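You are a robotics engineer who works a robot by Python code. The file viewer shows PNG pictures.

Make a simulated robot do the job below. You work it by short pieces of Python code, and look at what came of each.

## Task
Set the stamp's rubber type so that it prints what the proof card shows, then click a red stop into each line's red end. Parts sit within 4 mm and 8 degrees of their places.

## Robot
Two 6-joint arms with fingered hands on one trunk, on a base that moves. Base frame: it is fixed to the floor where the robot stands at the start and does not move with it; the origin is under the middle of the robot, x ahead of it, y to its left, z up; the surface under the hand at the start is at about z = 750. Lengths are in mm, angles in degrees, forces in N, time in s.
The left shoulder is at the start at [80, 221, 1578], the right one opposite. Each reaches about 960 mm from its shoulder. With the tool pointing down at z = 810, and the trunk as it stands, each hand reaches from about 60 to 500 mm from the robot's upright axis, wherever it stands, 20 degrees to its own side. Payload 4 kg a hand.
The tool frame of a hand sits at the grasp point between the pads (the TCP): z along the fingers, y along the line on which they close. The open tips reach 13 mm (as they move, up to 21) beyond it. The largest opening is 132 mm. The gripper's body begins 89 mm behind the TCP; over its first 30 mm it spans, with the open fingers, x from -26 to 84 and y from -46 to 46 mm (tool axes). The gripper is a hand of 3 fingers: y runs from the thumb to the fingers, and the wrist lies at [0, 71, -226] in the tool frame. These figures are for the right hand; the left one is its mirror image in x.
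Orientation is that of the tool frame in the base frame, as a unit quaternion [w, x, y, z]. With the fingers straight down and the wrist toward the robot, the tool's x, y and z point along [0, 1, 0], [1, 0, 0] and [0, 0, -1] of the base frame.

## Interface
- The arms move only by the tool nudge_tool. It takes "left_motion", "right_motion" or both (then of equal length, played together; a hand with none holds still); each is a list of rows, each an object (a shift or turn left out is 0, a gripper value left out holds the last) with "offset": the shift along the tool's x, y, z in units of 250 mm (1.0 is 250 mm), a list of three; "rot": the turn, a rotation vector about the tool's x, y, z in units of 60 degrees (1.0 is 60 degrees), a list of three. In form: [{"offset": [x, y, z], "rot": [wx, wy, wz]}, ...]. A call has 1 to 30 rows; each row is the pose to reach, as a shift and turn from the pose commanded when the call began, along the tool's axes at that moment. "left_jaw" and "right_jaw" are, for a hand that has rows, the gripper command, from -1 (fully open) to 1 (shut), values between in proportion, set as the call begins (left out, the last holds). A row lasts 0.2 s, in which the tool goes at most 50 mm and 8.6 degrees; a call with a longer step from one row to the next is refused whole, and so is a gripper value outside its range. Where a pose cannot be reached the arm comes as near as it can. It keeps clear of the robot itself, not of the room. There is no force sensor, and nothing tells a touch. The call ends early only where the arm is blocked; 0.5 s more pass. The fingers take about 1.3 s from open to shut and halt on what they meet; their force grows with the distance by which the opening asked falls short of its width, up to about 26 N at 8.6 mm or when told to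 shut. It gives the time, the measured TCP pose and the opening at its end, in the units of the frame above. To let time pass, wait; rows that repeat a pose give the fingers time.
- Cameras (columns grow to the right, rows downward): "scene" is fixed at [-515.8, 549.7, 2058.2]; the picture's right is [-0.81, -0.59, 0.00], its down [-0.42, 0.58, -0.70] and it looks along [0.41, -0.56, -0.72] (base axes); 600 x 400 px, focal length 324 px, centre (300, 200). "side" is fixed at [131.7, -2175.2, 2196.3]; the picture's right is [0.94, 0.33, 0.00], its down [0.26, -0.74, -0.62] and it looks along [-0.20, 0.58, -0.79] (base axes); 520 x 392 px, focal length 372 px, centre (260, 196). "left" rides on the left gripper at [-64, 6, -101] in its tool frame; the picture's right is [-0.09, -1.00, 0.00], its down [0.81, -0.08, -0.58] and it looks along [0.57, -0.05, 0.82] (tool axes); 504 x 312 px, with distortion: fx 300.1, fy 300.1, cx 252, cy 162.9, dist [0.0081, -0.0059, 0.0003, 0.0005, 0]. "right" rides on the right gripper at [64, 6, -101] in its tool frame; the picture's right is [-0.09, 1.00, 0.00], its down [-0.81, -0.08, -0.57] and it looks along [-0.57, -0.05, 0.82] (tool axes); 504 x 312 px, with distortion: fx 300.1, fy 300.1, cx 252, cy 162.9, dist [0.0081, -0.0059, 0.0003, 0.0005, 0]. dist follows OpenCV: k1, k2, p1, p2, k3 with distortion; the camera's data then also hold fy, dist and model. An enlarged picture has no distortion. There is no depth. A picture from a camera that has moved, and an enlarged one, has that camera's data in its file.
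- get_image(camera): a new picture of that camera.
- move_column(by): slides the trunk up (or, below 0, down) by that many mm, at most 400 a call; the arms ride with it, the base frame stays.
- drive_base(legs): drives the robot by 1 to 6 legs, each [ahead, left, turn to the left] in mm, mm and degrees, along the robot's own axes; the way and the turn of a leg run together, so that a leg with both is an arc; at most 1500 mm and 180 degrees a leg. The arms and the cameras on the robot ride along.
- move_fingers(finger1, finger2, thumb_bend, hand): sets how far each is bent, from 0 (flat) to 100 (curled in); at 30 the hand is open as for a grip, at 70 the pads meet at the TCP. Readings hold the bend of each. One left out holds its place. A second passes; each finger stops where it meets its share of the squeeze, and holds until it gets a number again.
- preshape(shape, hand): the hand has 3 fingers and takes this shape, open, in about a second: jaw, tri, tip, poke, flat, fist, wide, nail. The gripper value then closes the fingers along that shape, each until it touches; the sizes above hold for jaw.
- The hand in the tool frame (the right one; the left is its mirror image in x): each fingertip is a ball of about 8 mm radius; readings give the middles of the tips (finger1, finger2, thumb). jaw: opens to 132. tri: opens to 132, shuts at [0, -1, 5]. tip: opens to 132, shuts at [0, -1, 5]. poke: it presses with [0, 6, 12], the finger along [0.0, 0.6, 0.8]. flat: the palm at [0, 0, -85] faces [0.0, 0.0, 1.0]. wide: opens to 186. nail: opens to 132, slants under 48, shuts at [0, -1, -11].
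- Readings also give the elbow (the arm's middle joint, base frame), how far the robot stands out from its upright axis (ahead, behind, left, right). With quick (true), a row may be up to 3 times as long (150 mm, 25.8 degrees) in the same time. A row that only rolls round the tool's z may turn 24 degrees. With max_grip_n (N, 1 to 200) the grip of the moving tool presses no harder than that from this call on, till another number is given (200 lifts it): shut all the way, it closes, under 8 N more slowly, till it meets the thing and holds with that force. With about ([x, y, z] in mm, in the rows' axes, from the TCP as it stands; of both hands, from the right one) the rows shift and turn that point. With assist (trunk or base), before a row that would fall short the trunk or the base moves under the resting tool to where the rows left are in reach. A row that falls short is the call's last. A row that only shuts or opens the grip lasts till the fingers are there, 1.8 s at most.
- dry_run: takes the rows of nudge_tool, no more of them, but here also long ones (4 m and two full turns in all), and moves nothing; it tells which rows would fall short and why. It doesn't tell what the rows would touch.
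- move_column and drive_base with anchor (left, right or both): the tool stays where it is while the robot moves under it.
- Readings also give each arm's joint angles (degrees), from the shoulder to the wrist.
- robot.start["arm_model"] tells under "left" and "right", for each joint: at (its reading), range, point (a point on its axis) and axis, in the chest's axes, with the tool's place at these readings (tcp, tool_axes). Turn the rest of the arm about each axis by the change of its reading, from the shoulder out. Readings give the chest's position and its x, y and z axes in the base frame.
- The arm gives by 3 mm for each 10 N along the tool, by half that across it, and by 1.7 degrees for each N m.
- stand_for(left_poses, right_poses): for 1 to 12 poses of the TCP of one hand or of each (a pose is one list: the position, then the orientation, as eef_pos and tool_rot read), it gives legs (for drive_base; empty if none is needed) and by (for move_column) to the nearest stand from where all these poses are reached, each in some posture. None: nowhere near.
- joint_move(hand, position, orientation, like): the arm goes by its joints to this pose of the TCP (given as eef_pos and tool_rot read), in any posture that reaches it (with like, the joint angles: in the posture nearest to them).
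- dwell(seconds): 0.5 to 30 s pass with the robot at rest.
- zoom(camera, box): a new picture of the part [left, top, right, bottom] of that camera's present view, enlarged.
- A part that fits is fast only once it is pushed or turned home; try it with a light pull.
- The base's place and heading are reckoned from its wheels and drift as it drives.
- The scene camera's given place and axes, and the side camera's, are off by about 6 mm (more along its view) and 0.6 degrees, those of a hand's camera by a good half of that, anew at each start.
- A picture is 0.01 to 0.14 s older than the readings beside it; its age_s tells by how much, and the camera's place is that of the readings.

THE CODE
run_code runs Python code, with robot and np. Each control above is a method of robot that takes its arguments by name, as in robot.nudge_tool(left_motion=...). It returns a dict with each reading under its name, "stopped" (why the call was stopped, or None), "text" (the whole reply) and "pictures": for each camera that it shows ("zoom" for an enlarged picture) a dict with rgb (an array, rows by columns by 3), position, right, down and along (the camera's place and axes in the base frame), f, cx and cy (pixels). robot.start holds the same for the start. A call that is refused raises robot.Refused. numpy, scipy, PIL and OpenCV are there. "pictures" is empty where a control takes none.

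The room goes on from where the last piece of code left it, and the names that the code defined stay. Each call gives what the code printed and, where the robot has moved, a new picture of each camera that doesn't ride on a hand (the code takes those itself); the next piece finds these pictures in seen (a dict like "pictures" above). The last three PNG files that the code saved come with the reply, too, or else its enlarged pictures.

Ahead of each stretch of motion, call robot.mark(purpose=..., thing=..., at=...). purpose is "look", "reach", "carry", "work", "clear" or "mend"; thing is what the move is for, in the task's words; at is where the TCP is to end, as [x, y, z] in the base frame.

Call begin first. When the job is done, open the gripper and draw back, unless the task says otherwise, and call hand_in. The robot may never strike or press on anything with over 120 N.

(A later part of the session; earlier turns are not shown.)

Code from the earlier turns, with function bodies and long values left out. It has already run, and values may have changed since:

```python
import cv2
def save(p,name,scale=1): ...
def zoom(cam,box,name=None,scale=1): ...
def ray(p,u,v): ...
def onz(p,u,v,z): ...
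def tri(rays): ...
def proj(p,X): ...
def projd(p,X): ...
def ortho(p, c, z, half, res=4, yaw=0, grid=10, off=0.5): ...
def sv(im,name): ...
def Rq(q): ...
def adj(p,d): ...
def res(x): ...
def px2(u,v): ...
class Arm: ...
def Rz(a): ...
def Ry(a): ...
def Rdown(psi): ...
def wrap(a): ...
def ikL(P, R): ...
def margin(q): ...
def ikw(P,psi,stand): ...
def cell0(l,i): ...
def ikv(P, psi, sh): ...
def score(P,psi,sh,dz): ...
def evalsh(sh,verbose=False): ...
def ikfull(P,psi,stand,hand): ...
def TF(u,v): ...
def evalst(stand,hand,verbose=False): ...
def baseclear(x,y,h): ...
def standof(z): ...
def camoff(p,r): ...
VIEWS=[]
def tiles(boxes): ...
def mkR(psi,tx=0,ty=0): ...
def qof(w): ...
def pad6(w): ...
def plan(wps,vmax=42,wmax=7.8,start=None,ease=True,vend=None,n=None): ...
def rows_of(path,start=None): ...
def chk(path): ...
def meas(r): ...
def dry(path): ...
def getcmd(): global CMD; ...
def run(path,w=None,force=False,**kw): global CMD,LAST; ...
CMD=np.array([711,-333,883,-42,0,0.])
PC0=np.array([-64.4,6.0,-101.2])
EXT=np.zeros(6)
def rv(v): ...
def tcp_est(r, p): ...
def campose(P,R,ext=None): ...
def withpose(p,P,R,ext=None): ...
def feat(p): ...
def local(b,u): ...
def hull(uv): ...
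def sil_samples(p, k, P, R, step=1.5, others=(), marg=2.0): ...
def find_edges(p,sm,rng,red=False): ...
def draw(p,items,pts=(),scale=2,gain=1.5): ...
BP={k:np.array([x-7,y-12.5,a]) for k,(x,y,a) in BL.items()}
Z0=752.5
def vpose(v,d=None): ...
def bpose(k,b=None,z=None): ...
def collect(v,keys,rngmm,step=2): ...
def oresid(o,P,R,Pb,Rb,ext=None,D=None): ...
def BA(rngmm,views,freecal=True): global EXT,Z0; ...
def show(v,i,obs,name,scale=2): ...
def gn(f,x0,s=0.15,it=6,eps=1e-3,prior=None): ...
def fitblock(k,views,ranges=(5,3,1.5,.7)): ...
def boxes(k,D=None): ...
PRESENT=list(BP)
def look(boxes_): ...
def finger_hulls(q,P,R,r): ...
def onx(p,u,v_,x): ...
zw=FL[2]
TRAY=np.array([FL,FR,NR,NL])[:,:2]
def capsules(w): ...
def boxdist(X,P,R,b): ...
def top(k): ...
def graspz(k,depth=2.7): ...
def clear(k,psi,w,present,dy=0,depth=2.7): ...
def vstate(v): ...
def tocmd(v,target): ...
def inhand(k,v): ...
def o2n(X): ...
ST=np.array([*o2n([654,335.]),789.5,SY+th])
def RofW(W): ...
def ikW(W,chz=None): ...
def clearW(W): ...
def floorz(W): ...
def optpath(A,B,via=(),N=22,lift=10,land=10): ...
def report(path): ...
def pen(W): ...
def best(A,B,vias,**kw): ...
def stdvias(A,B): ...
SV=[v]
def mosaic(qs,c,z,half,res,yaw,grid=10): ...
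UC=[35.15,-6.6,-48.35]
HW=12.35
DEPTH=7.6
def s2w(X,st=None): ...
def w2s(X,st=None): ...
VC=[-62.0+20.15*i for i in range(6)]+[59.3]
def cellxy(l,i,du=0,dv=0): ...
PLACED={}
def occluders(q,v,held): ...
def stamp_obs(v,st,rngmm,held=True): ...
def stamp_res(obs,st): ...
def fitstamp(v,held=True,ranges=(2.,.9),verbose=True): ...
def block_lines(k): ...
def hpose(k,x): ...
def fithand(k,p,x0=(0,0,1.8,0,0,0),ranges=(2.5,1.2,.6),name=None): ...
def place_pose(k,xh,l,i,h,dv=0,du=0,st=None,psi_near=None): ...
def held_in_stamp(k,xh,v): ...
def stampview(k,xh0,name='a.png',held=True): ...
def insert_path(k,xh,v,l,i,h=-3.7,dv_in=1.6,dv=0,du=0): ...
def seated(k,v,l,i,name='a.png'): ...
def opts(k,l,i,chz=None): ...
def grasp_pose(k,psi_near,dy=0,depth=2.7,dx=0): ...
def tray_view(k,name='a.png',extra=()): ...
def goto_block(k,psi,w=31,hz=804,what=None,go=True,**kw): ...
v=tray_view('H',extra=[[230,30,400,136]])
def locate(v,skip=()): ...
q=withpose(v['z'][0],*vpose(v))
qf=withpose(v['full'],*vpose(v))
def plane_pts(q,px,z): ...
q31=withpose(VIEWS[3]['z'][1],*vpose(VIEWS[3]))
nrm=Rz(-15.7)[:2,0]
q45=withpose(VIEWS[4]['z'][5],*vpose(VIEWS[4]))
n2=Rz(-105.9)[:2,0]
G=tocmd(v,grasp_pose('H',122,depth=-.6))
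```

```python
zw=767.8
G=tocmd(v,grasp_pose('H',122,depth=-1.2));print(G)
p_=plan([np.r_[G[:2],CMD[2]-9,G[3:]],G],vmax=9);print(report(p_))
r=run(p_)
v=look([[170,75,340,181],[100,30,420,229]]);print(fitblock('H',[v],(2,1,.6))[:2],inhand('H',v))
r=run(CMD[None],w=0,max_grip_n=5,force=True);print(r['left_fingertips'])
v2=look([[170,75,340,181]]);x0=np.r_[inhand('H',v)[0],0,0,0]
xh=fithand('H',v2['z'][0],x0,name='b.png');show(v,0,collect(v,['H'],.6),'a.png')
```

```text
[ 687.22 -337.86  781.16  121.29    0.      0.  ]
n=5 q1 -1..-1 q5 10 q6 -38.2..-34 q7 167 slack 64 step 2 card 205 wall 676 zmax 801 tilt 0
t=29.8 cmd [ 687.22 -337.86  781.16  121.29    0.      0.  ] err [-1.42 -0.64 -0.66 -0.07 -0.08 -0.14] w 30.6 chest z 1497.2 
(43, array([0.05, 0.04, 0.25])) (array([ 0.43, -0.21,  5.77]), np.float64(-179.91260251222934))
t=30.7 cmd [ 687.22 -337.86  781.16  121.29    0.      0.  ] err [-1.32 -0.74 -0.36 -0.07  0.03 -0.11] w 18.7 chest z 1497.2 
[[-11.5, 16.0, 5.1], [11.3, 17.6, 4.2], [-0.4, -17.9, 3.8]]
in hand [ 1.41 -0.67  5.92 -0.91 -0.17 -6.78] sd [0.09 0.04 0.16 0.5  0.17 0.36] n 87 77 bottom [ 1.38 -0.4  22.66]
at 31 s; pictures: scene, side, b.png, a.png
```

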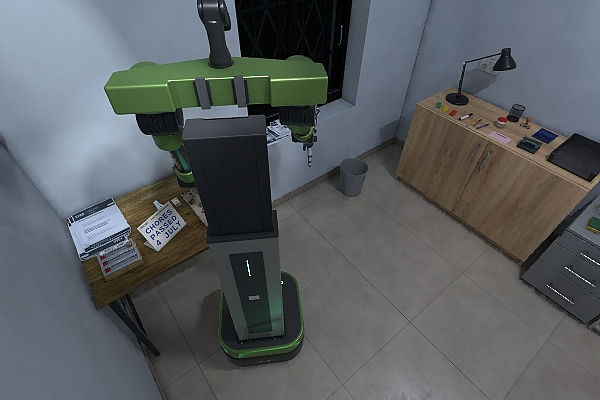

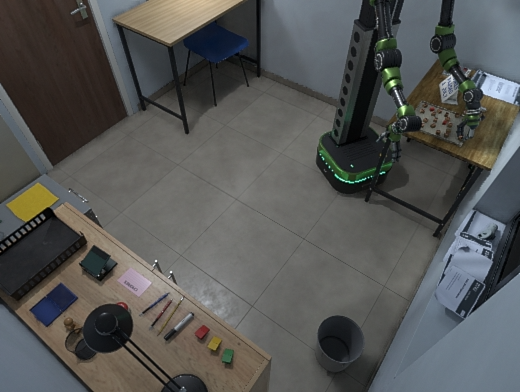

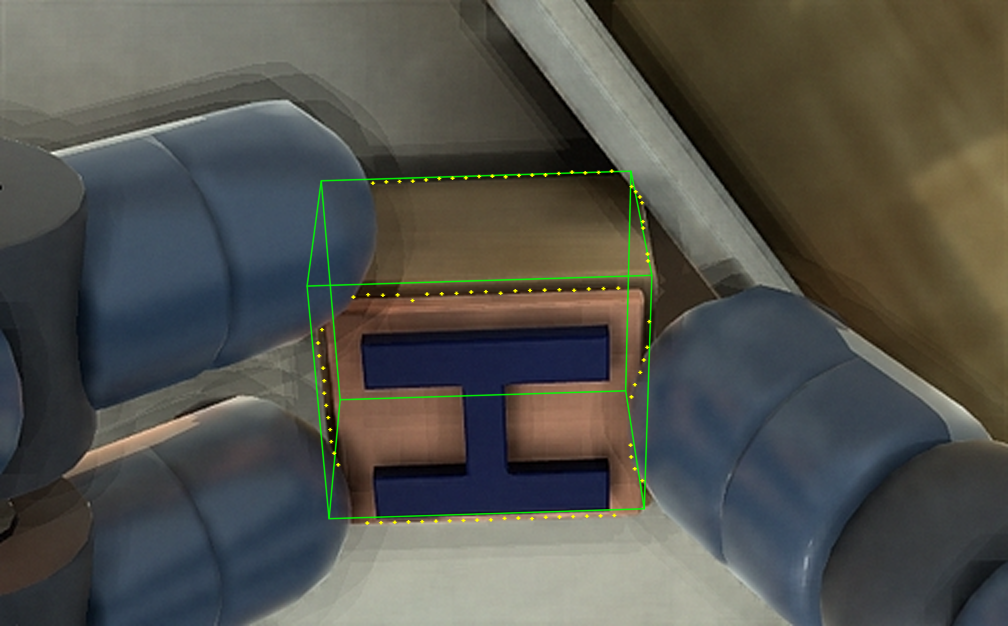

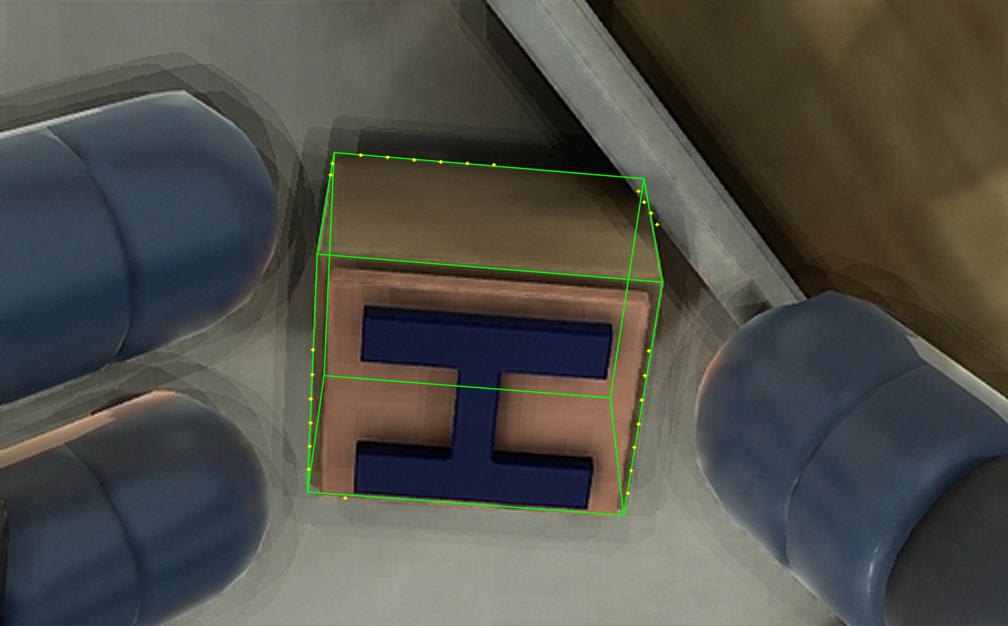

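```python
d=np.r_[-nrm*14,0.3,0,0,0]
robot.mark(purpose='work',thing='letter H, drawn off the tray wall',at=list((CMD+d)[:3]))
r=run(plan([CMD+d],vmax=6))
r=run(CMD[None],w=30,force=True)
v=look([[170,75,340,181],[100,30,420,229],[0,0,252,156]])
P,R=vpose(v);Ph,Rh=hpose('H',xh);Rw=R@Rh;BP['H']=np.r_[(R@Ph+P)[:2],wrap(np.degrees(np.arctan2(Rw[1,0],Rw[0,0]))+180)]
print(fitblock('H',[v],(3,1.5,.6))[:2],BP['H'],inhand('H',v));show(v,1,collect(v,['H'],.6),'a.png')
```

```text
t=32.1 cmd [ 673.74 -334.07  781.46  121.29    0.      0.  ] err [-1.24 -0.13  1.04 -0.07  0.03 -0.11] w 16.7 chest z 1497.2 
t=33.3 cmd [ 673.74 -334.07  781.46  121.29    0.      0.  ] err [-1.44 -1.03 -0.76 -0.07 -0.08 -0.14] w 30.1 chest z 1497.2 
(60, array([0.03, 0.03, 0.21])) [ 670.66 -336.01  -44.15] (array([2.27, 0.21, 6.57]), np.float64(-165.31245319866832))
at 33 s; pictures: scene, side, a.png
```

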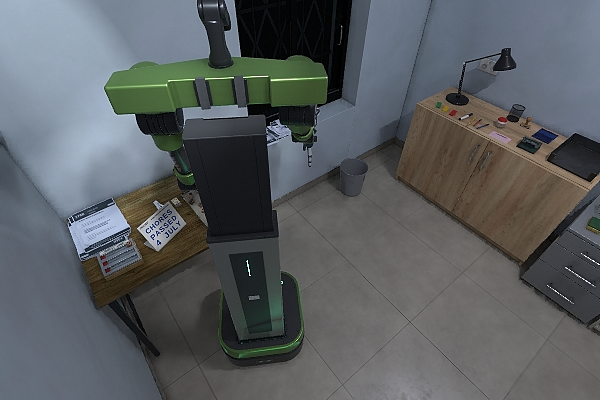

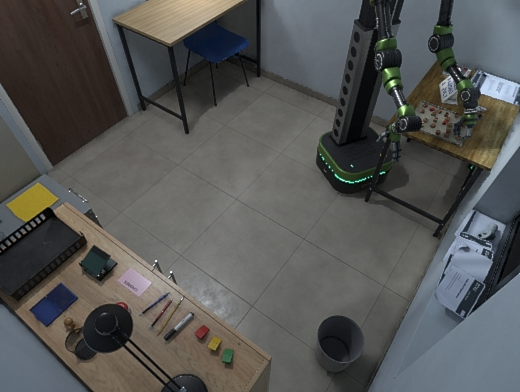

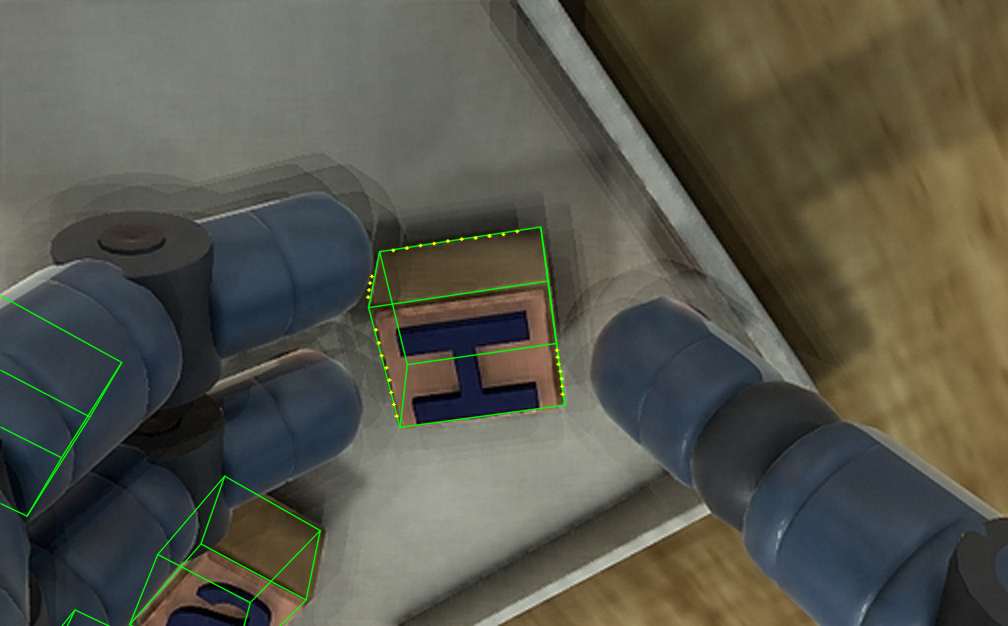

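```python
def pinch_pose(k,psi_near,side=1,dy=0,depth=2.9):
    # two-point pinch: side=+1 second finger and thumb, -1 first finger and thumb
    a=BP[k][2]-18.7*side;psi=psi_near+(a-psi_near+90)%180-90
    return np.r_[np.r_[BP[k][:2],graspz(k,depth)]+Rdown(psi)@[-6.1*side,0.4+dy,0],psi]
G=tocmd(v,pinch_pose('H',118,1,dy=1.5));print(G-CMD,report(np.array([G,G])))
robot.mark(purpose='reach',thing='letter H in the tray',at=list(G[:3]))
r=run(plan([G],vmax=4,wmax=3))
v=look([[170,75,340,181]]);print(fitblock('H',[v],(2,1,.6))[:2],inhand('H',v))
r=robot.move_fingers(finger2=72,thumb_bend=72,hand='left');LAST=r;print(r['left_fingertips'],r['left_bend'],r['left_grip_width'],r['stopped'])
v2=look([[170,85,340,191]]);x0=np.r_[inhand('H',v)[0],0,0,-18.7]
xh=fithand('H',v2['z'][0],x0,name='b.png')
```

```text
[ 2.52  3.5  -4.68 -4.01  0.    0.  ] n=2 q1 -1..-1 q5 14 q6 -34.9..-35 q7 158 slack 68 step 0 card 195 wall 669 zmax 777 tilt 0
t=34.5 cmd [ 676.27 -330.57  776.78  117.27    0.      0.  ] err [-0.47 -0.63 -0.18  0.16 -0.08 -0.14] w 30.1 chest z 1497.2 
(26, array([0.05, 0.05, 0.33])) (array([ 6.22, -1.91,  1.62]), np.float64(-162.26045175747583))
[[-12.0, 22.1, 5.2], [11.7, 17.4, 5.8], [0.0, -18.1, 5.9]] [61.0, 64.0, 66.0] 27.4 None
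in hand [  6.02  -0.68   1.46  -1.08   0.12 -18.94] sd [0.09 0.03 0.14 0.31 0.17 0.25] n 112 104 bottom [ 6.1  -0.38 18.2 ]
at 36 s; pictures: scene, side, b.png
```

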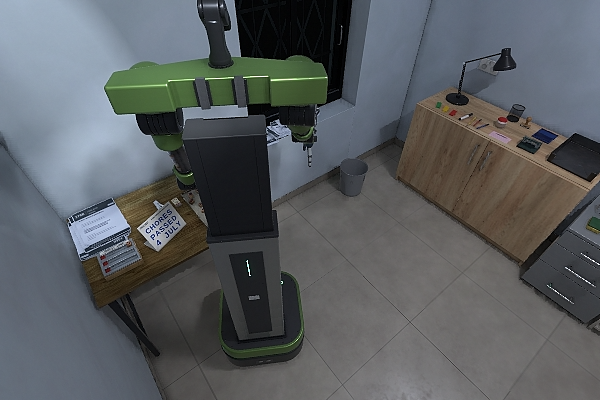

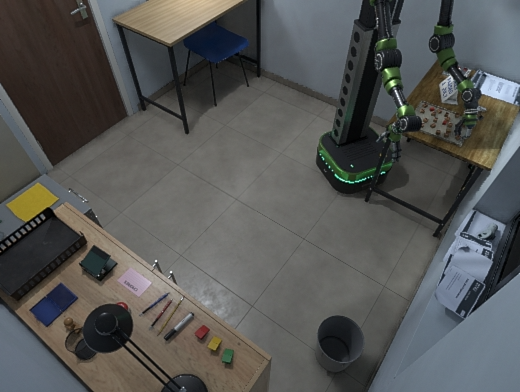

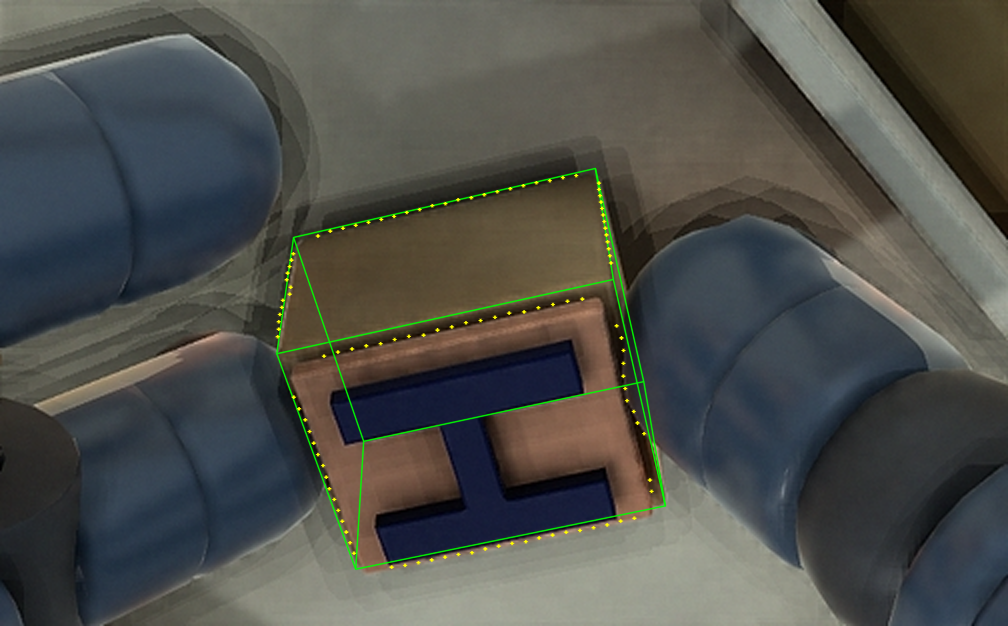

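```python
OFF=np.zeros(4)
def carry(k,xh,l,i,psi,dv=3,h=3.5,what=None,go=True,vias=None):
    Hh=pad6(place_pose(k,xh,l,i,h,dv=dv,psi_near=psi));Hh[:4]+=OFF
    A=CMD+[0,0,28,0,0,0];B=Hh+[0,0,20,0,0,0]
    X=best(A,B,vias or stdvias(A,B));p_=plan([A,*X,B]);p_=np.r_[plan([A,*X,B,Hh+[0,0,6,0,0,0]]),Hh[None]];print(report(p_))
    if not go: return p_
    assert clearW(p_[:-3])[0].min()>12
    robot.mark(purpose='carry',thing=what or 'letter %s to line %d'%(k[0],l+1),at=[float(x) for x in Hh[:3]-[0,0,7]])
    if k in PRESENT: PRESENT.remove(k)
    return run(p_)
def stampview(k,xh0,name='a.png',box=[170,80,340,186]):
    v=look([box,[150,0,360,130],[0,0,230,143],[274,0,504,143]])
    fitstamp(v,True);xh=fithand(k,v['z'][0],xh0,(2,1,.5))
    # depth along the sight line is poorly seen: keep it as it was at the pick
    c=np.array(xh[:3])-(PC0+EXT[3:]);xh[:3]+=c/c[2]*(xh0[2]-xh[2])*(1 if abs(xh0[2]-xh[2])<1.3 else 0);v['xh']=xh
    zz=zoom('left',[155,50,355,174]);q=withpose(zz,*vpose(v));P,R=vpose(v);Ph,Rh=hpose(k,xh)
    im=draw(q,[(k,R@Ph+P,R@Rh)],gain=1.25)
    for l in range(3):
        for a in (-1,1):
            for t in np.arange(-72.5,69,5):
                uv=projd(q,s2w([[UC[l]+a*HW,t,0],[UC[l]+a*HW,t+1.5,0]],v['st']))*2-.5
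                if np.abs(uv).max()<3000: cv2.line(im,tuple((uv[0]*16).astype(int)),tuple((uv[1]*16).astype(int)),(255,0,255),1,cv2.LINE_AA,4)
    if name: sv(im,name)
    SV.append(v);v['b']=held_in_stamp(k,xh,v);print('block in stamp',v['b'],'tilt',xh[3:5],'tips',v['r']['left_fingertips']);return v
xh[2]=1.6
r=carry('H',xh,0,1,142)
v=stampview('H',xh);print('aim',UC[0],VC[1]+3,3.5)
```

```text
costs [np.float64(2.2), np.float64(2.8)]
n=20 q1 -1..94 q5 40 q6 -89.5..-39 q7 160 slack 83 step 10 card 24 wall 108 zmax 942 tilt 1
t=40.3 cmd [689.18 276.66 812.44 141.97   0.     0.  ] err [-0.18 -0.16 -0.54 -0.28  0.1  -0.21] w 27.4 chest z 1497.4 
stamp shift [ 0.23 -1.07 -0.24 -0.03] out+ 0.04(29) lab+ -0.11(28) lab- -0.13(11) c0+ 0.29(10) tE -0.02(3) tN 0.05(6) c0- 0.14(10) c1+ 0.37(2) tL -0.29(4) out- 0.31(2) c2+ 0.42(10)
in hand [  5.88  -0.99   1.33  -0.23  -0.09 -20.08] sd [0.1  0.03 0.17 0.32 0.17 0.25] n 99 92 bottom [ 5.87 -0.92 18.07]
block in stamp [ 35.62 -38.1    2.96   0.94] tilt [-0.23 -0.09] tips [[-12.0, 22.1, 5.2], [11.7, 17.4, 5.8], [0.0, -18.1, 5.9]]
aim 35.15 -38.85 3.5
at 40 s; pictures: scene, side, a.png
```

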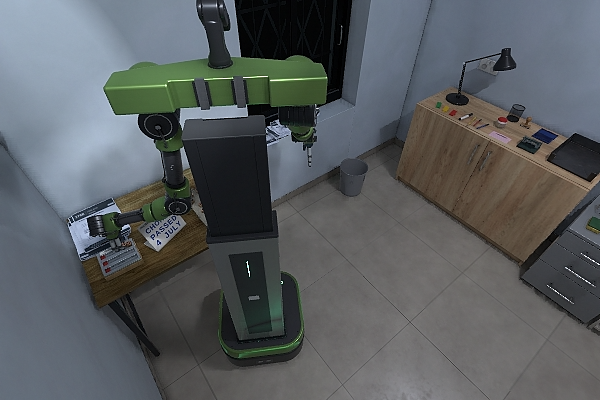

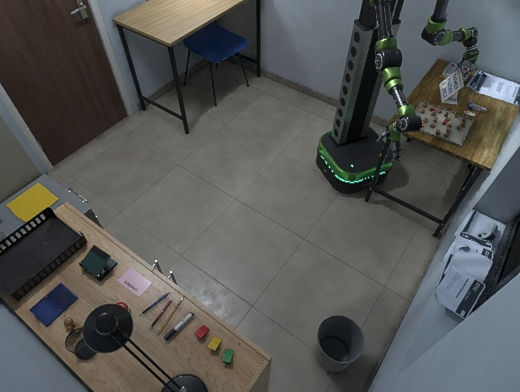

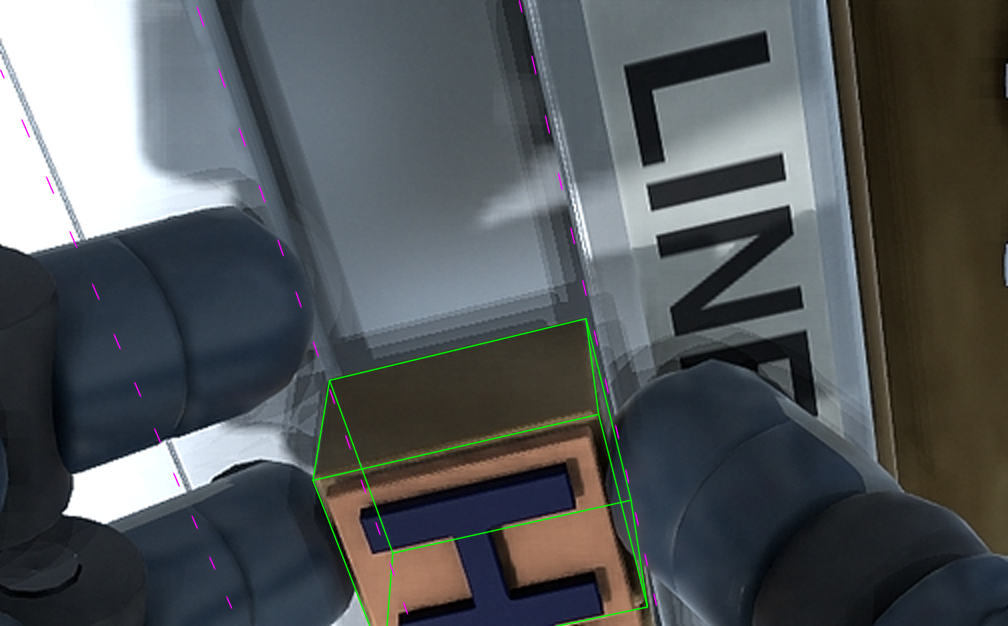

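```python
xh=v['xh']
r=run(insert_path('H',xh,v,0,1,h=-3.5,dv_in=2.2,dv=-.2))
v=stampview('H',xh,box=[170,90,340,196]);print('aim',UC[0],VC[1],-3.5)
```

```text
t=41.6 cmd [687.58 273.05 805.97 141.04   0.     0.  ] err [-1.18  1.45  1.03  0.3   0.15 -0.05] w 27.2 chest z 1497.4 
stamp shift [-0.71 -0.74 -0.06 -0.02] out+ 0.10(28) lab+ -0.10(28) lab- -0.20(12) c1+ 0.56(10) tE -0.04(6) c0+ 0.16(9) tN 0.11(4) tL -0.10(4) c1- -0.23(8) c2+ 0.32(9) c2- -0.32(2)
in hand [  5.44  -0.7    1.27   0.07  -0.63 -19.99] sd [0.09 0.02 0.14 0.31 0.17 0.23] n 113 108 bottom [ 5.25 -0.69 18.01]
block in stamp [ 35.03 -41.14  -2.11   0.41] tilt [ 0.07 -0.63] tips [[-12.0, 22.1, 5.2], [11.7, 17.4, 5.8], [0.0, -18.1, 5.9]]
aim 35.15 -41.85 -3.5
at 42 s; pictures: scene, side, a.png
```

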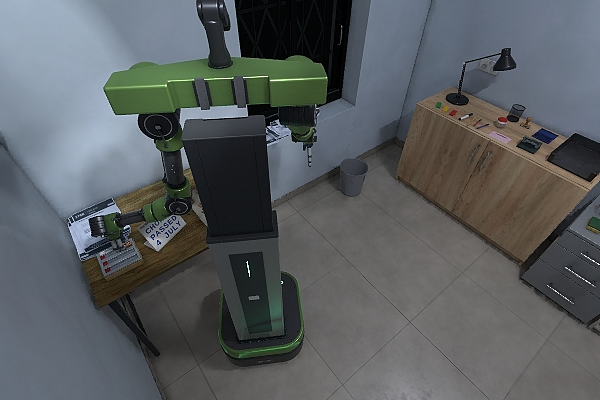

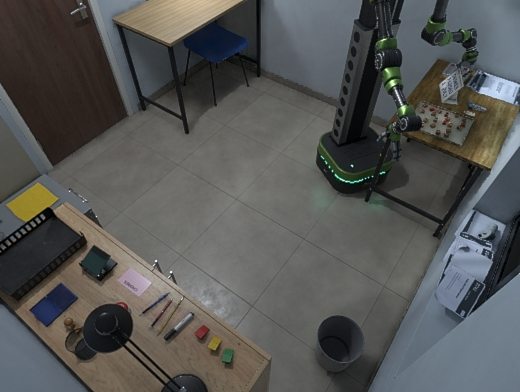

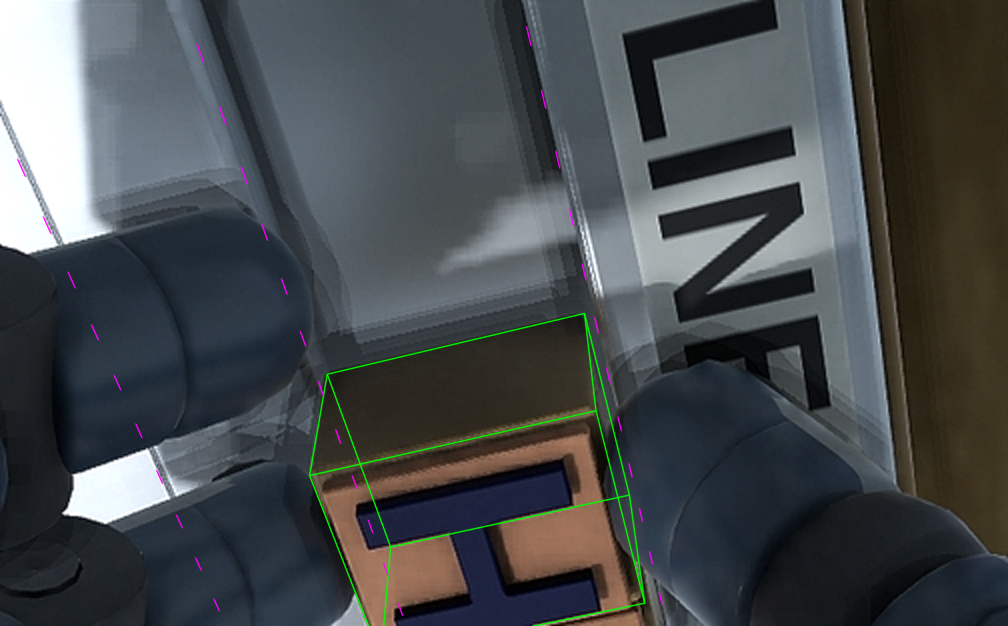

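```python
def seated(k,v,l,i,xh,name='a.png',vc=None):
    P,R=vpose(v);Pb=s2w([UC[l],VC[i] if vc is None else vc,-DEPTH+top(k)],v['st'])
    x0=np.r_[R.T@(Pb-P),0,0,(vstate(v)[3]-v['st'][3]+90)%180-90]
    x=fithand(k,v['z'][0],x0,(2.5,1.2,.6));b=held_in_stamp(k,x,v)
    c=np.array(x[:3])-(PC0+EXT[3:]);x2=x.copy();x2[:3]+=c/c[2]*(b[2]+DEPTH);b2=held_in_stamp(k,x2,v)
    print('seated',k,b,'tilt',x[3:5],'| on the floor:',b2,'aim',UC[l],VC[i]);PLACED[k]=b2
    q=withpose(v['z'][-1],*vpose(v));sv(draw(q,[(kk,s2w([*bb[:2],-DEPTH],v['st']),Rz(v['st'][3]+bb[3])) for kk,bb in PLACED.items()],gain=1.3),name)
    return b2
def release(k,l,i,xh,w=30,shift=None,what=None):
    robot.mark(purpose='clear',thing=what or 'letter %s in line %d'%(k[0],l+1),at=[float(x) for x in CMD[:3]])
    vc=SV[-1]['b'][1]
    r=run((CMD+(0 if shift is None else pad6(shift)))[None],w=w,force=True)
    v=look([[165,75,345,187],[150,0,360,130],[0,0,230,143],[274,0,504,143],[115,55,395,229]]);fitstamp(v,verbose=False);SV.append(v)
    return seated(k,v,l,i,xh,vc=vc)
b=release('H',0,1,v['xh'])
```

```text
t=42.4 cmd [687.58 273.05 805.97 141.04   0.     0.  ] err [-0.78 -1.85 -0.67  0.15  0.05 -0.1 ] w 26.5 chest z 1497.4 
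in hand [  4.77  -0.46   4.75  -0.71  -0.28 -19.56] sd [0.1  0.03 0.16 0.39 0.2  0.28] n 113 98 bottom [ 4.73 -0.24 21.49]
seated H [ 34.78 -41.54  -6.1   -0.16] tilt [-0.71 -0.28] | on the floor: [ 34.53 -42.49  -7.6   -0.16] aim 35.15 -41.85
at 42 s; pictures: scene, side, a.png
```

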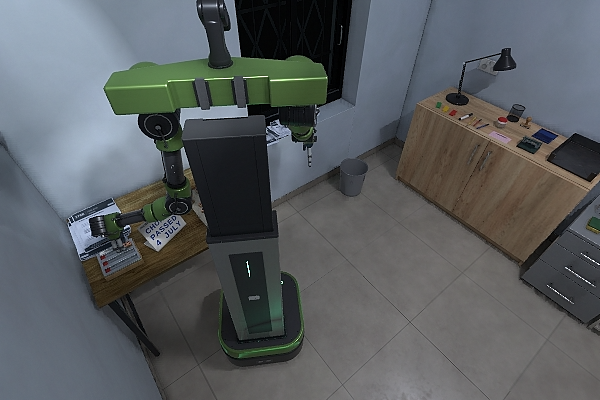

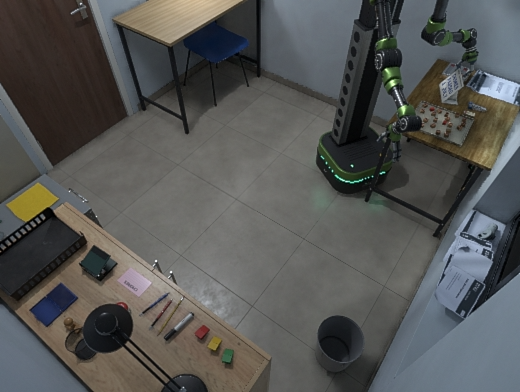

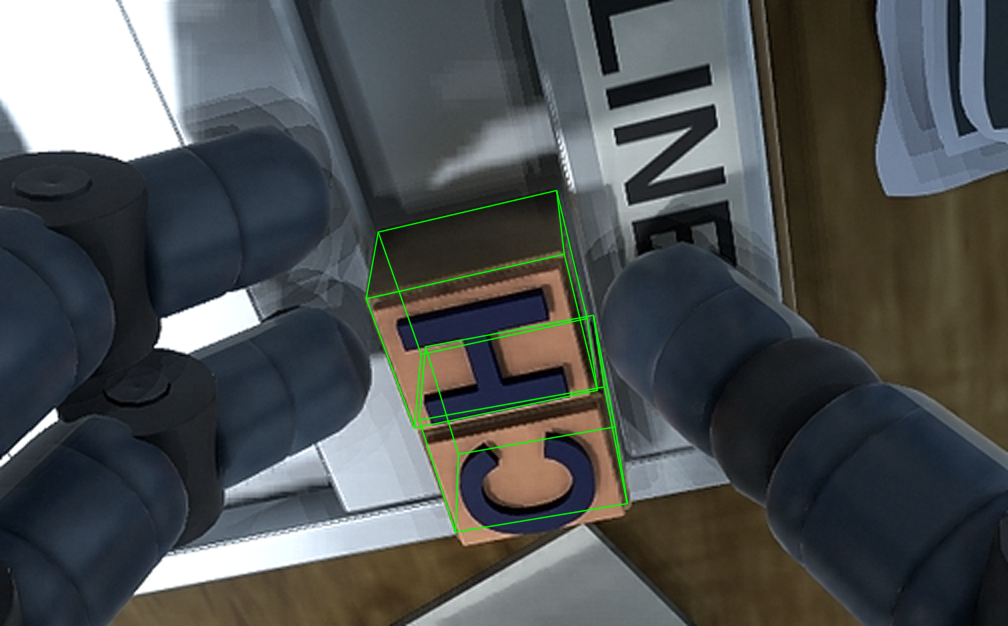

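```python
DEPTH=7.3
def clearG(k,G,w,present=None,ys=None):
    present=PRESENT if present is None else present;R=Rdown(G[3]);out=[]
    for ci,c in enumerate(capsules(w)):
        if ys is not None and ys[ci] is not None: c=c+[0,ys[ci]-c[0,1],0]
        X=c@R.T+G[:3];bst=(99,'');own=boxdist(X,*bpose(k),boxes(k)[0])-8.4
        for kk in present:
            if kk==k: continue
            for b in boxes(kk)+([] if kk[0] in 'r_' else [(9,7,0,20.2)]): bst=min(bst,(round(boxdist(X,*bpose(kk),b)-8.4,1),kk))
        for i in range(4):
            a,b=TRAY[i],TRAY[(i+1)%4];d=b-a;Rw=Rz(np.degrees(np.arctan2(d[1],d[0])));ctr=(a+b)/2;ctr=ctr+1.7*(TRAY.mean(0)-ctr)/np.linalg.norm(TRAY.mean(0)-ctr)
            bst=min(bst,(round(boxdist(X,np.r_[ctr,750],Rw,(np.linalg.norm(d)/2,2.2,0,zw-750))-8.4,1),'wall'))
        out.append((float(bst[0]),bst[1],round(float(own),1)))
    return out
def gpose(k,psi,side,dy=0,depth=2.4): return pad6(pinch_pose(k,psi,side,dy,depth) if side else grasp_pose(k,psi,dy,depth))
def goto_block(k,psi,side,w=None,hz=803,what=None,go=True,vias=None,**kw):
    G=gpose(k,psi,side,**kw);Hh=G.copy();Hh[2]=hz
    A=CMD.copy();A[2]=max(A[2]+10,828)
    X=best(A,Hh+[0,0,8,0,0,0],vias or stdvias(A,Hh));p_=plan([A,*X,Hh+[0,0,8,0,0,0],Hh]);print(report(p_))
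    if not go: return p_
    assert clearW(p_[2:])[0].min()>12
    robot.mark(purpose='reach',thing=what or 'letter %s in the tray'%k[0],at=[float(x) for x in G[:3]])
    return run(p_,w=w)
def tray_view(k,name='a.png'):
    v=look([[150,30,360,160],[0,0,252,156],[252,0,504,156],[110,150,380,312]]);VIEWS.append(v)
    locate(v);b0=BP[k].copy();n,sd,ob=fitblock(k,[v],(2,1,.6));print(k,'edges',n,'moved',BP[k]-b0,'at',BP[k])
    v['ok']=n>45 and np.abs(BP[k]-b0)[:2].max()<3 and abs(BP[k][2]-b0[2])<5
    q=withpose(v['full'],*vpose(v));im=draw(q,[(kk,*bpose(kk)) for kk in PRESENT],gain=1.3,scale=1.6)
    sv(im,name);return v
def descend(k,v,side,w=30,minclear=.5,**kw):
    G0=gpose(k,CMD[3],side,**kw);c=clearG(k,G0,w);print('clearance',c);assert min(x[0] for x in c)>minclear
    G=tocmd(v,G0);p_=plan([np.r_[G[:2],CMD[2]-10,G[3:]],G],vmax=10);r=run(p_,w=w)
    v2=look([[165,80,345,192]]);b0=BP[k].copy();n,sd,_=fitblock(k,[v2],(2,1,.6));ih=inhand(k,v2);print('before closing',n,ih)
    v2['ih']=ih;v2['want']=Rdown(G0[3]).T@(np.r_[b0[:2],Z0+top(k)]-G0[:3]);v2['n']=n
    return v2
def close(k,v2,side,name='b.png',tol=(1.6,2.2)):
    global LAST
    e=v2['ih'][0]-v2['want'];assert v2['n']>12 and abs(e[0])<tol[0] and abs(e[1])<tol[1],e
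    if side: r=robot.move_fingers(**{'finger2' if side>0 else 'finger1':72},thumb_bend=72,hand='left');LAST=r
    else: r=run(CMD[None],w=0,force=True)
    print(r['left_fingertips'],r['left_bend'])
    z=zoom('left',[165,80,345,192]);x0=np.r_[v2['ih'][0][0],-.4,v2['ih'][0][2],0,0,-18.7*side]
    xh=fithand(k,z,x0);q=withpose(z,np.zeros(3),np.eye(3));sv(draw(q,[(k,*hpose(k,xh))],scale=1.3),name)
    c=np.array(xh[:3])-(PC0+EXT[3:]);xh[:3]+=c/c[2]*(x0[2]-xh[2])*.6
    return xh
r=goto_block('O',20,1)
v=tray_view('O');assert v['ok']
v2=descend('O',v,1);xh=close('O',v2,1)
```

```text
costs [np.float64(4.0), np.float64(4.5)]
n=19 q1 -5..94 q5 42 q6 -108.6..-82 q7 94 slack 112 step 9 card 24 wall 111 zmax 947 tilt 0
t=46.8 cmd [ 534.38 -278.97  803.     19.7     0.      0.  ] err [-0.58  1.17 -0.5  -0.07  0.04  0.25] w 30.0 chest z 1497.5 
located [-0.01  0.    0.19  0.67 -0.82  0.76] sd [0.05 0.04 0.07] n 326 280 ['4', '7', 'A', 'D', 'F', 'L', 'O', 'P', 'R', 'S3', '_', 'r2', 'r3']
O edges 88 moved [ 0.14 -0.15  0.47] at [ 532.08 -273.52   38.87]
clearance [(23.1, 'L', 7.3), (23.6, 'P', 3.7), (18.1, 'A', 4.4)]
t=48.2 cmd [ 534.79 -279.05  776.94   20.02    0.      0.  ] err [-1.59 -0.65 -0.24  0.03 -0.13 -0.19] w 30.0 chest z 1497.5 
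before closing 18 (array([ 6.46, -0.35,  2.87]), np.float64(17.659028065753404))
[[-11.9, 22.6, 5.5], [12.8, 19.1, 7.6], [-0.2, -17.0, 4.6]] [61.0, 63.0, 66.0]
in hand [  6.13   0.81   2.09   2.06  -0.5  -19.41] sd [0.09 0.03 0.15 0.31 0.17 0.24] n 112 96 bottom [ 5.88  0.24 18.82]
at 50 s; pictures: scene, side, a.png, b.png
```

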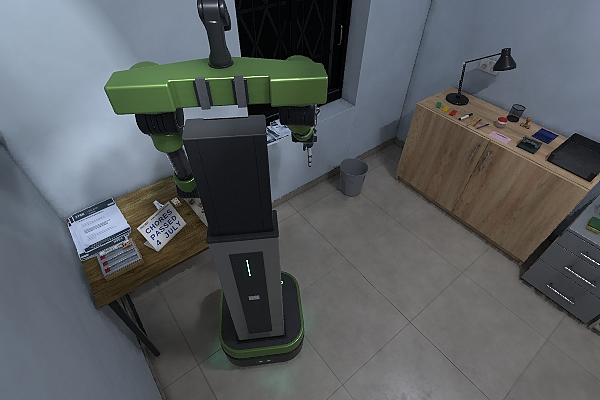

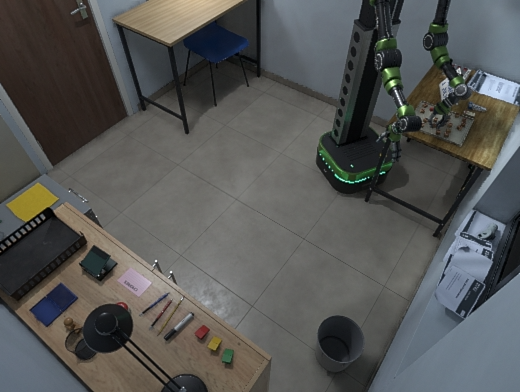

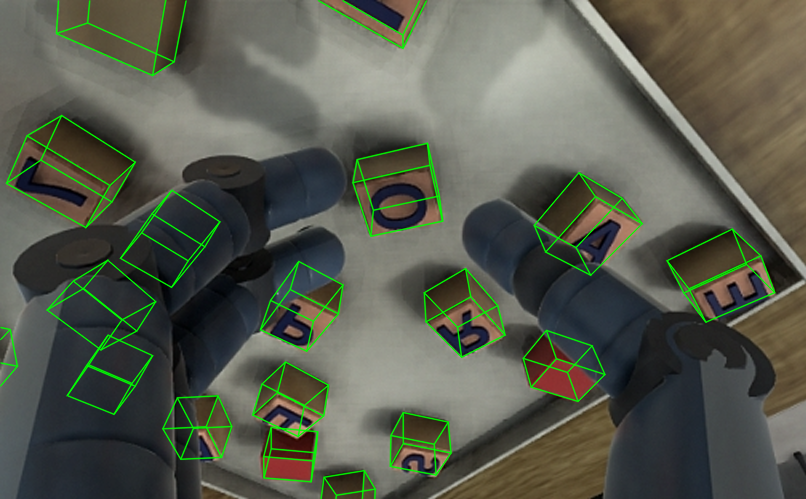

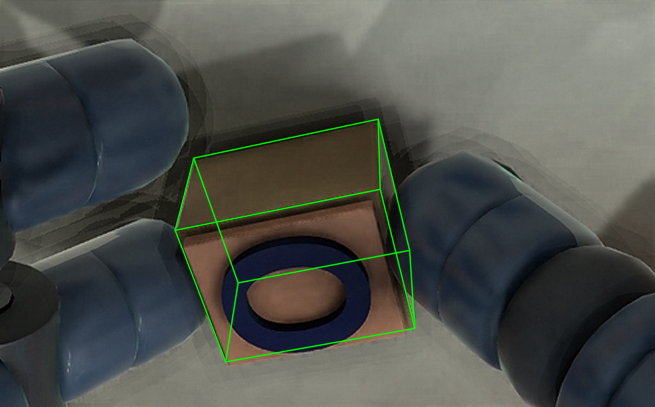

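```python
r=carry('O',xh,0,2,142)
v=stampview('O',xh);print('aim',UC[0],VC[2]+3,3.5)
```

```text
costs [np.float64(4.0), np.float64(4.5)]
n=21 q1 -5..95 q5 41 q6 -107.8..-80 q7 93 slack 106 step 9 card 22 wall 87 zmax 939 tilt 0
t=54.4 cmd [696.34 295.39 813.4  141.51   0.     0.  ] err [-0.64  2.11 -1.1  -0.17 -0.05 -0.15] w 26.3 chest z 1497.5 
stamp shift [ 0.37 -0.72 -0.05 -0.04] out+ 0.09(31) lab+ -0.11(27) lab- -0.16(11) c0+ 0.24(10) tL -0.21(6) c0- -0.01(16) c1+ 0.73(10) tR 0.15(3) out- -0.08(2) c1- 0.05(8) c2+ 0.63(9) c2- -0.85(4) red2 0.31(2)
in hand [  5.81   0.32   1.74   3.36  -0.42 -20.06] sd [0.1  0.03 0.15 0.25 0.17 0.21] n 115 110 bottom [ 5.52 -0.62 18.45]
block in stamp [ 35.18 -16.71   2.92   0.48] tilt [ 3.36 -0.42] tips [[-11.9, 22.6, 5.5], [12.8, 19.1, 7.6], [-0.2, -17.0, 4.6]]
aim 35.15 -18.700000000000003 3.5
at 54 s; pictures: scene, side, a.png
```

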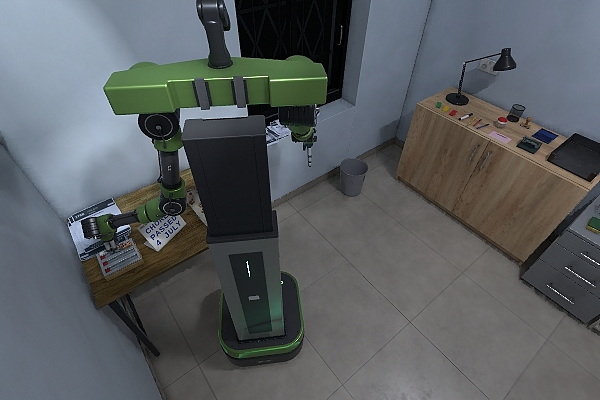

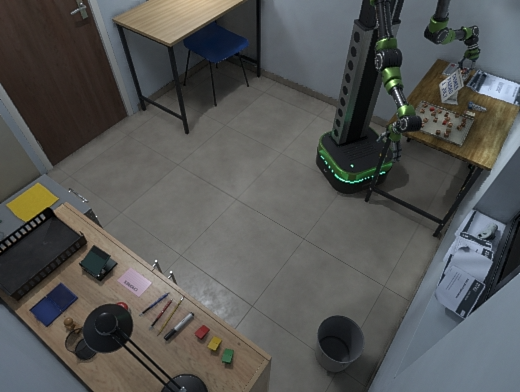

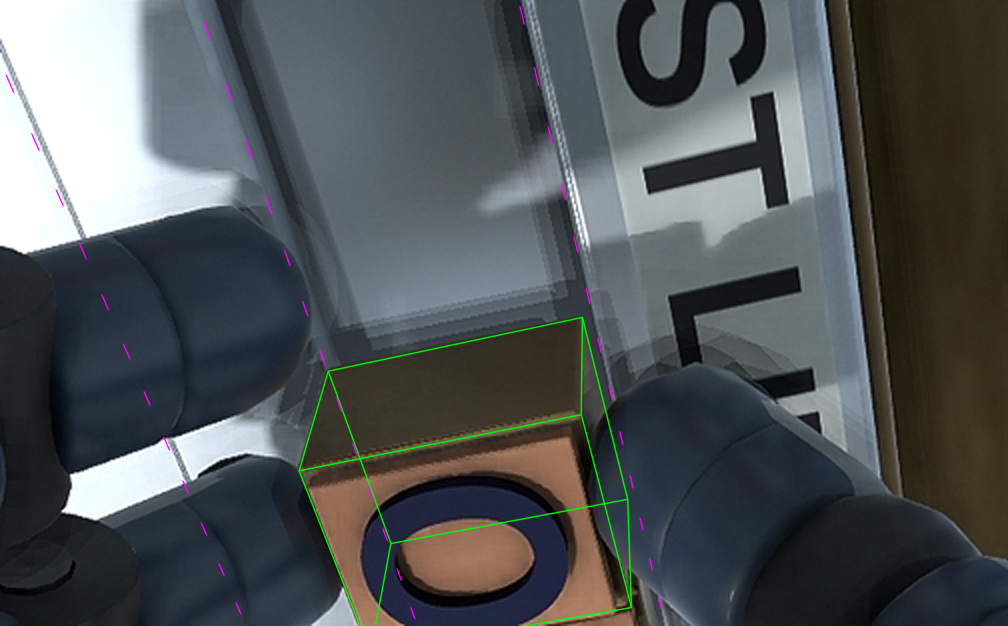

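```python
def place_pose(k,xh,l,i,h,dv=0,du=0,st=None,psi_near=None,level=True):
    st=ST if st is None else st;pn=CMD[3] if psi_near is None else psi_near
    psi=pn+(st[3]+xh[5]-pn+90)%180-90;Ph,Rh=hpose(k,xh)
    up=Rh[:,2];t=np.degrees([np.arctan2(up[1],-up[2]),np.arctan2(-up[0],-up[2])])   # lean of the block about tool x, y
    t=-t*.9 if level and np.hypot(*t)>1.4 else t*0
    return np.r_[s2w([UC[l]+du,VC[i]+dv,h],st)-mkR(psi,*t)@Ph,psi,t]
def lean(k,xh,w): return np.degrees(np.arccos((mkR(*w[3:6])@hpose(k,xh)[1])[2,2]))
xh=v['xh'];p_=insert_path('O',xh,v,0,2,h=-3.6,dv_in=2.2,dv=-.3);print(p_,lean('O',xh,p_[-1]),lean('O',xh,CMD))
assert lean('O',xh,p_[-1])<1
r=run(p_)
def inside(k,v,xh0,l,i,hmax=-1.5):
    b=v['b'];ok=abs(b[0]-UC[l])<1.0 and b[2]<hmax and abs(v['xh'][2]-xh0[2])<1 and np.abs(v['xh'][3:5]-xh0[3:5]).max()<3.5 and abs(b[1]-VC[i])<2.5
    print('inside' if ok else 'NOT SURE',b,'aim',UC[l],VC[i]);return ok
v=stampview('O',xh,box=[170,90,340,196],name='b.png')
if inside('O',v,xh,0,2): b=release('O',0,2,v['xh'])
```

```text
[[696.38 292.41 812.17 141.03  -2.9    0.9 ]
 [696.38 292.41 810.57 141.03  -2.9    0.9 ]
 [696.22 291.94 808.77 141.03  -2.9    0.9 ]
 [695.81 290.76 807.37 141.03  -2.9    0.9 ]
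 [695.56 290.05 806.77 141.03  -2.9    0.9 ]] 0.3362802444978538 3.368367434901104
t=55.9 cmd [695.56 290.05 806.77 141.03  -2.9    0.9 ] err [-0.56  2.05 -0.27 -0.23  0.04  0.03] w 26.2 chest z 1497.5 
stamp shift [-0.28  0.    0.05 -0.  ] out+ 0.12(27) lab+ -0.17(26) lab- -0.02(10) c0+ 0.48(10) c1+ 0.84(11) tL -0.01(6) c0- 0.44(11) c1- -0.60(8) c2- -0.49(3)
in hand [  5.88   0.4    2.04   3.38  -0.37 -19.97] sd [0.12 0.03 0.2  0.3  0.17 0.23] n 102 92 bottom [ 5.6  -0.55 18.75]
block in stamp [ 35.6  -21.96  -3.48  -0.1 ] tilt [ 3.38 -0.37] tips [[-11.9, 22.6, 5.5], [12.8, 19.1, 7.6], [-0.2, -17.0, 4.6]]
inside [ 35.6  -21.96  -3.48  -0.1 ] aim 35.15 -21.700000000000003
t=56.6 cmd [695.56 290.05 806.77 141.03  -2.9    0.9 ] err [-0.76  1.75 -0.37 -0.23  0.04  0.03] w 23.7 chest z 1497.5 
in hand [  5.04   0.69   5.33   3.18  -0.61 -18.82] sd [0.1  0.03 0.15 0.32 0.17 0.22] n 114 102 bottom [ 4.71 -0.2  22.04]
seated O [ 35.37 -21.02  -6.21  -1.27] tilt [ 3.18 -0.61] | on the floor: [ 35.12 -21.7   -7.29  -1.27] aim 35.15 -21.700000000000003
at 57 s; pictures: scene, side, b.png, a.png
```

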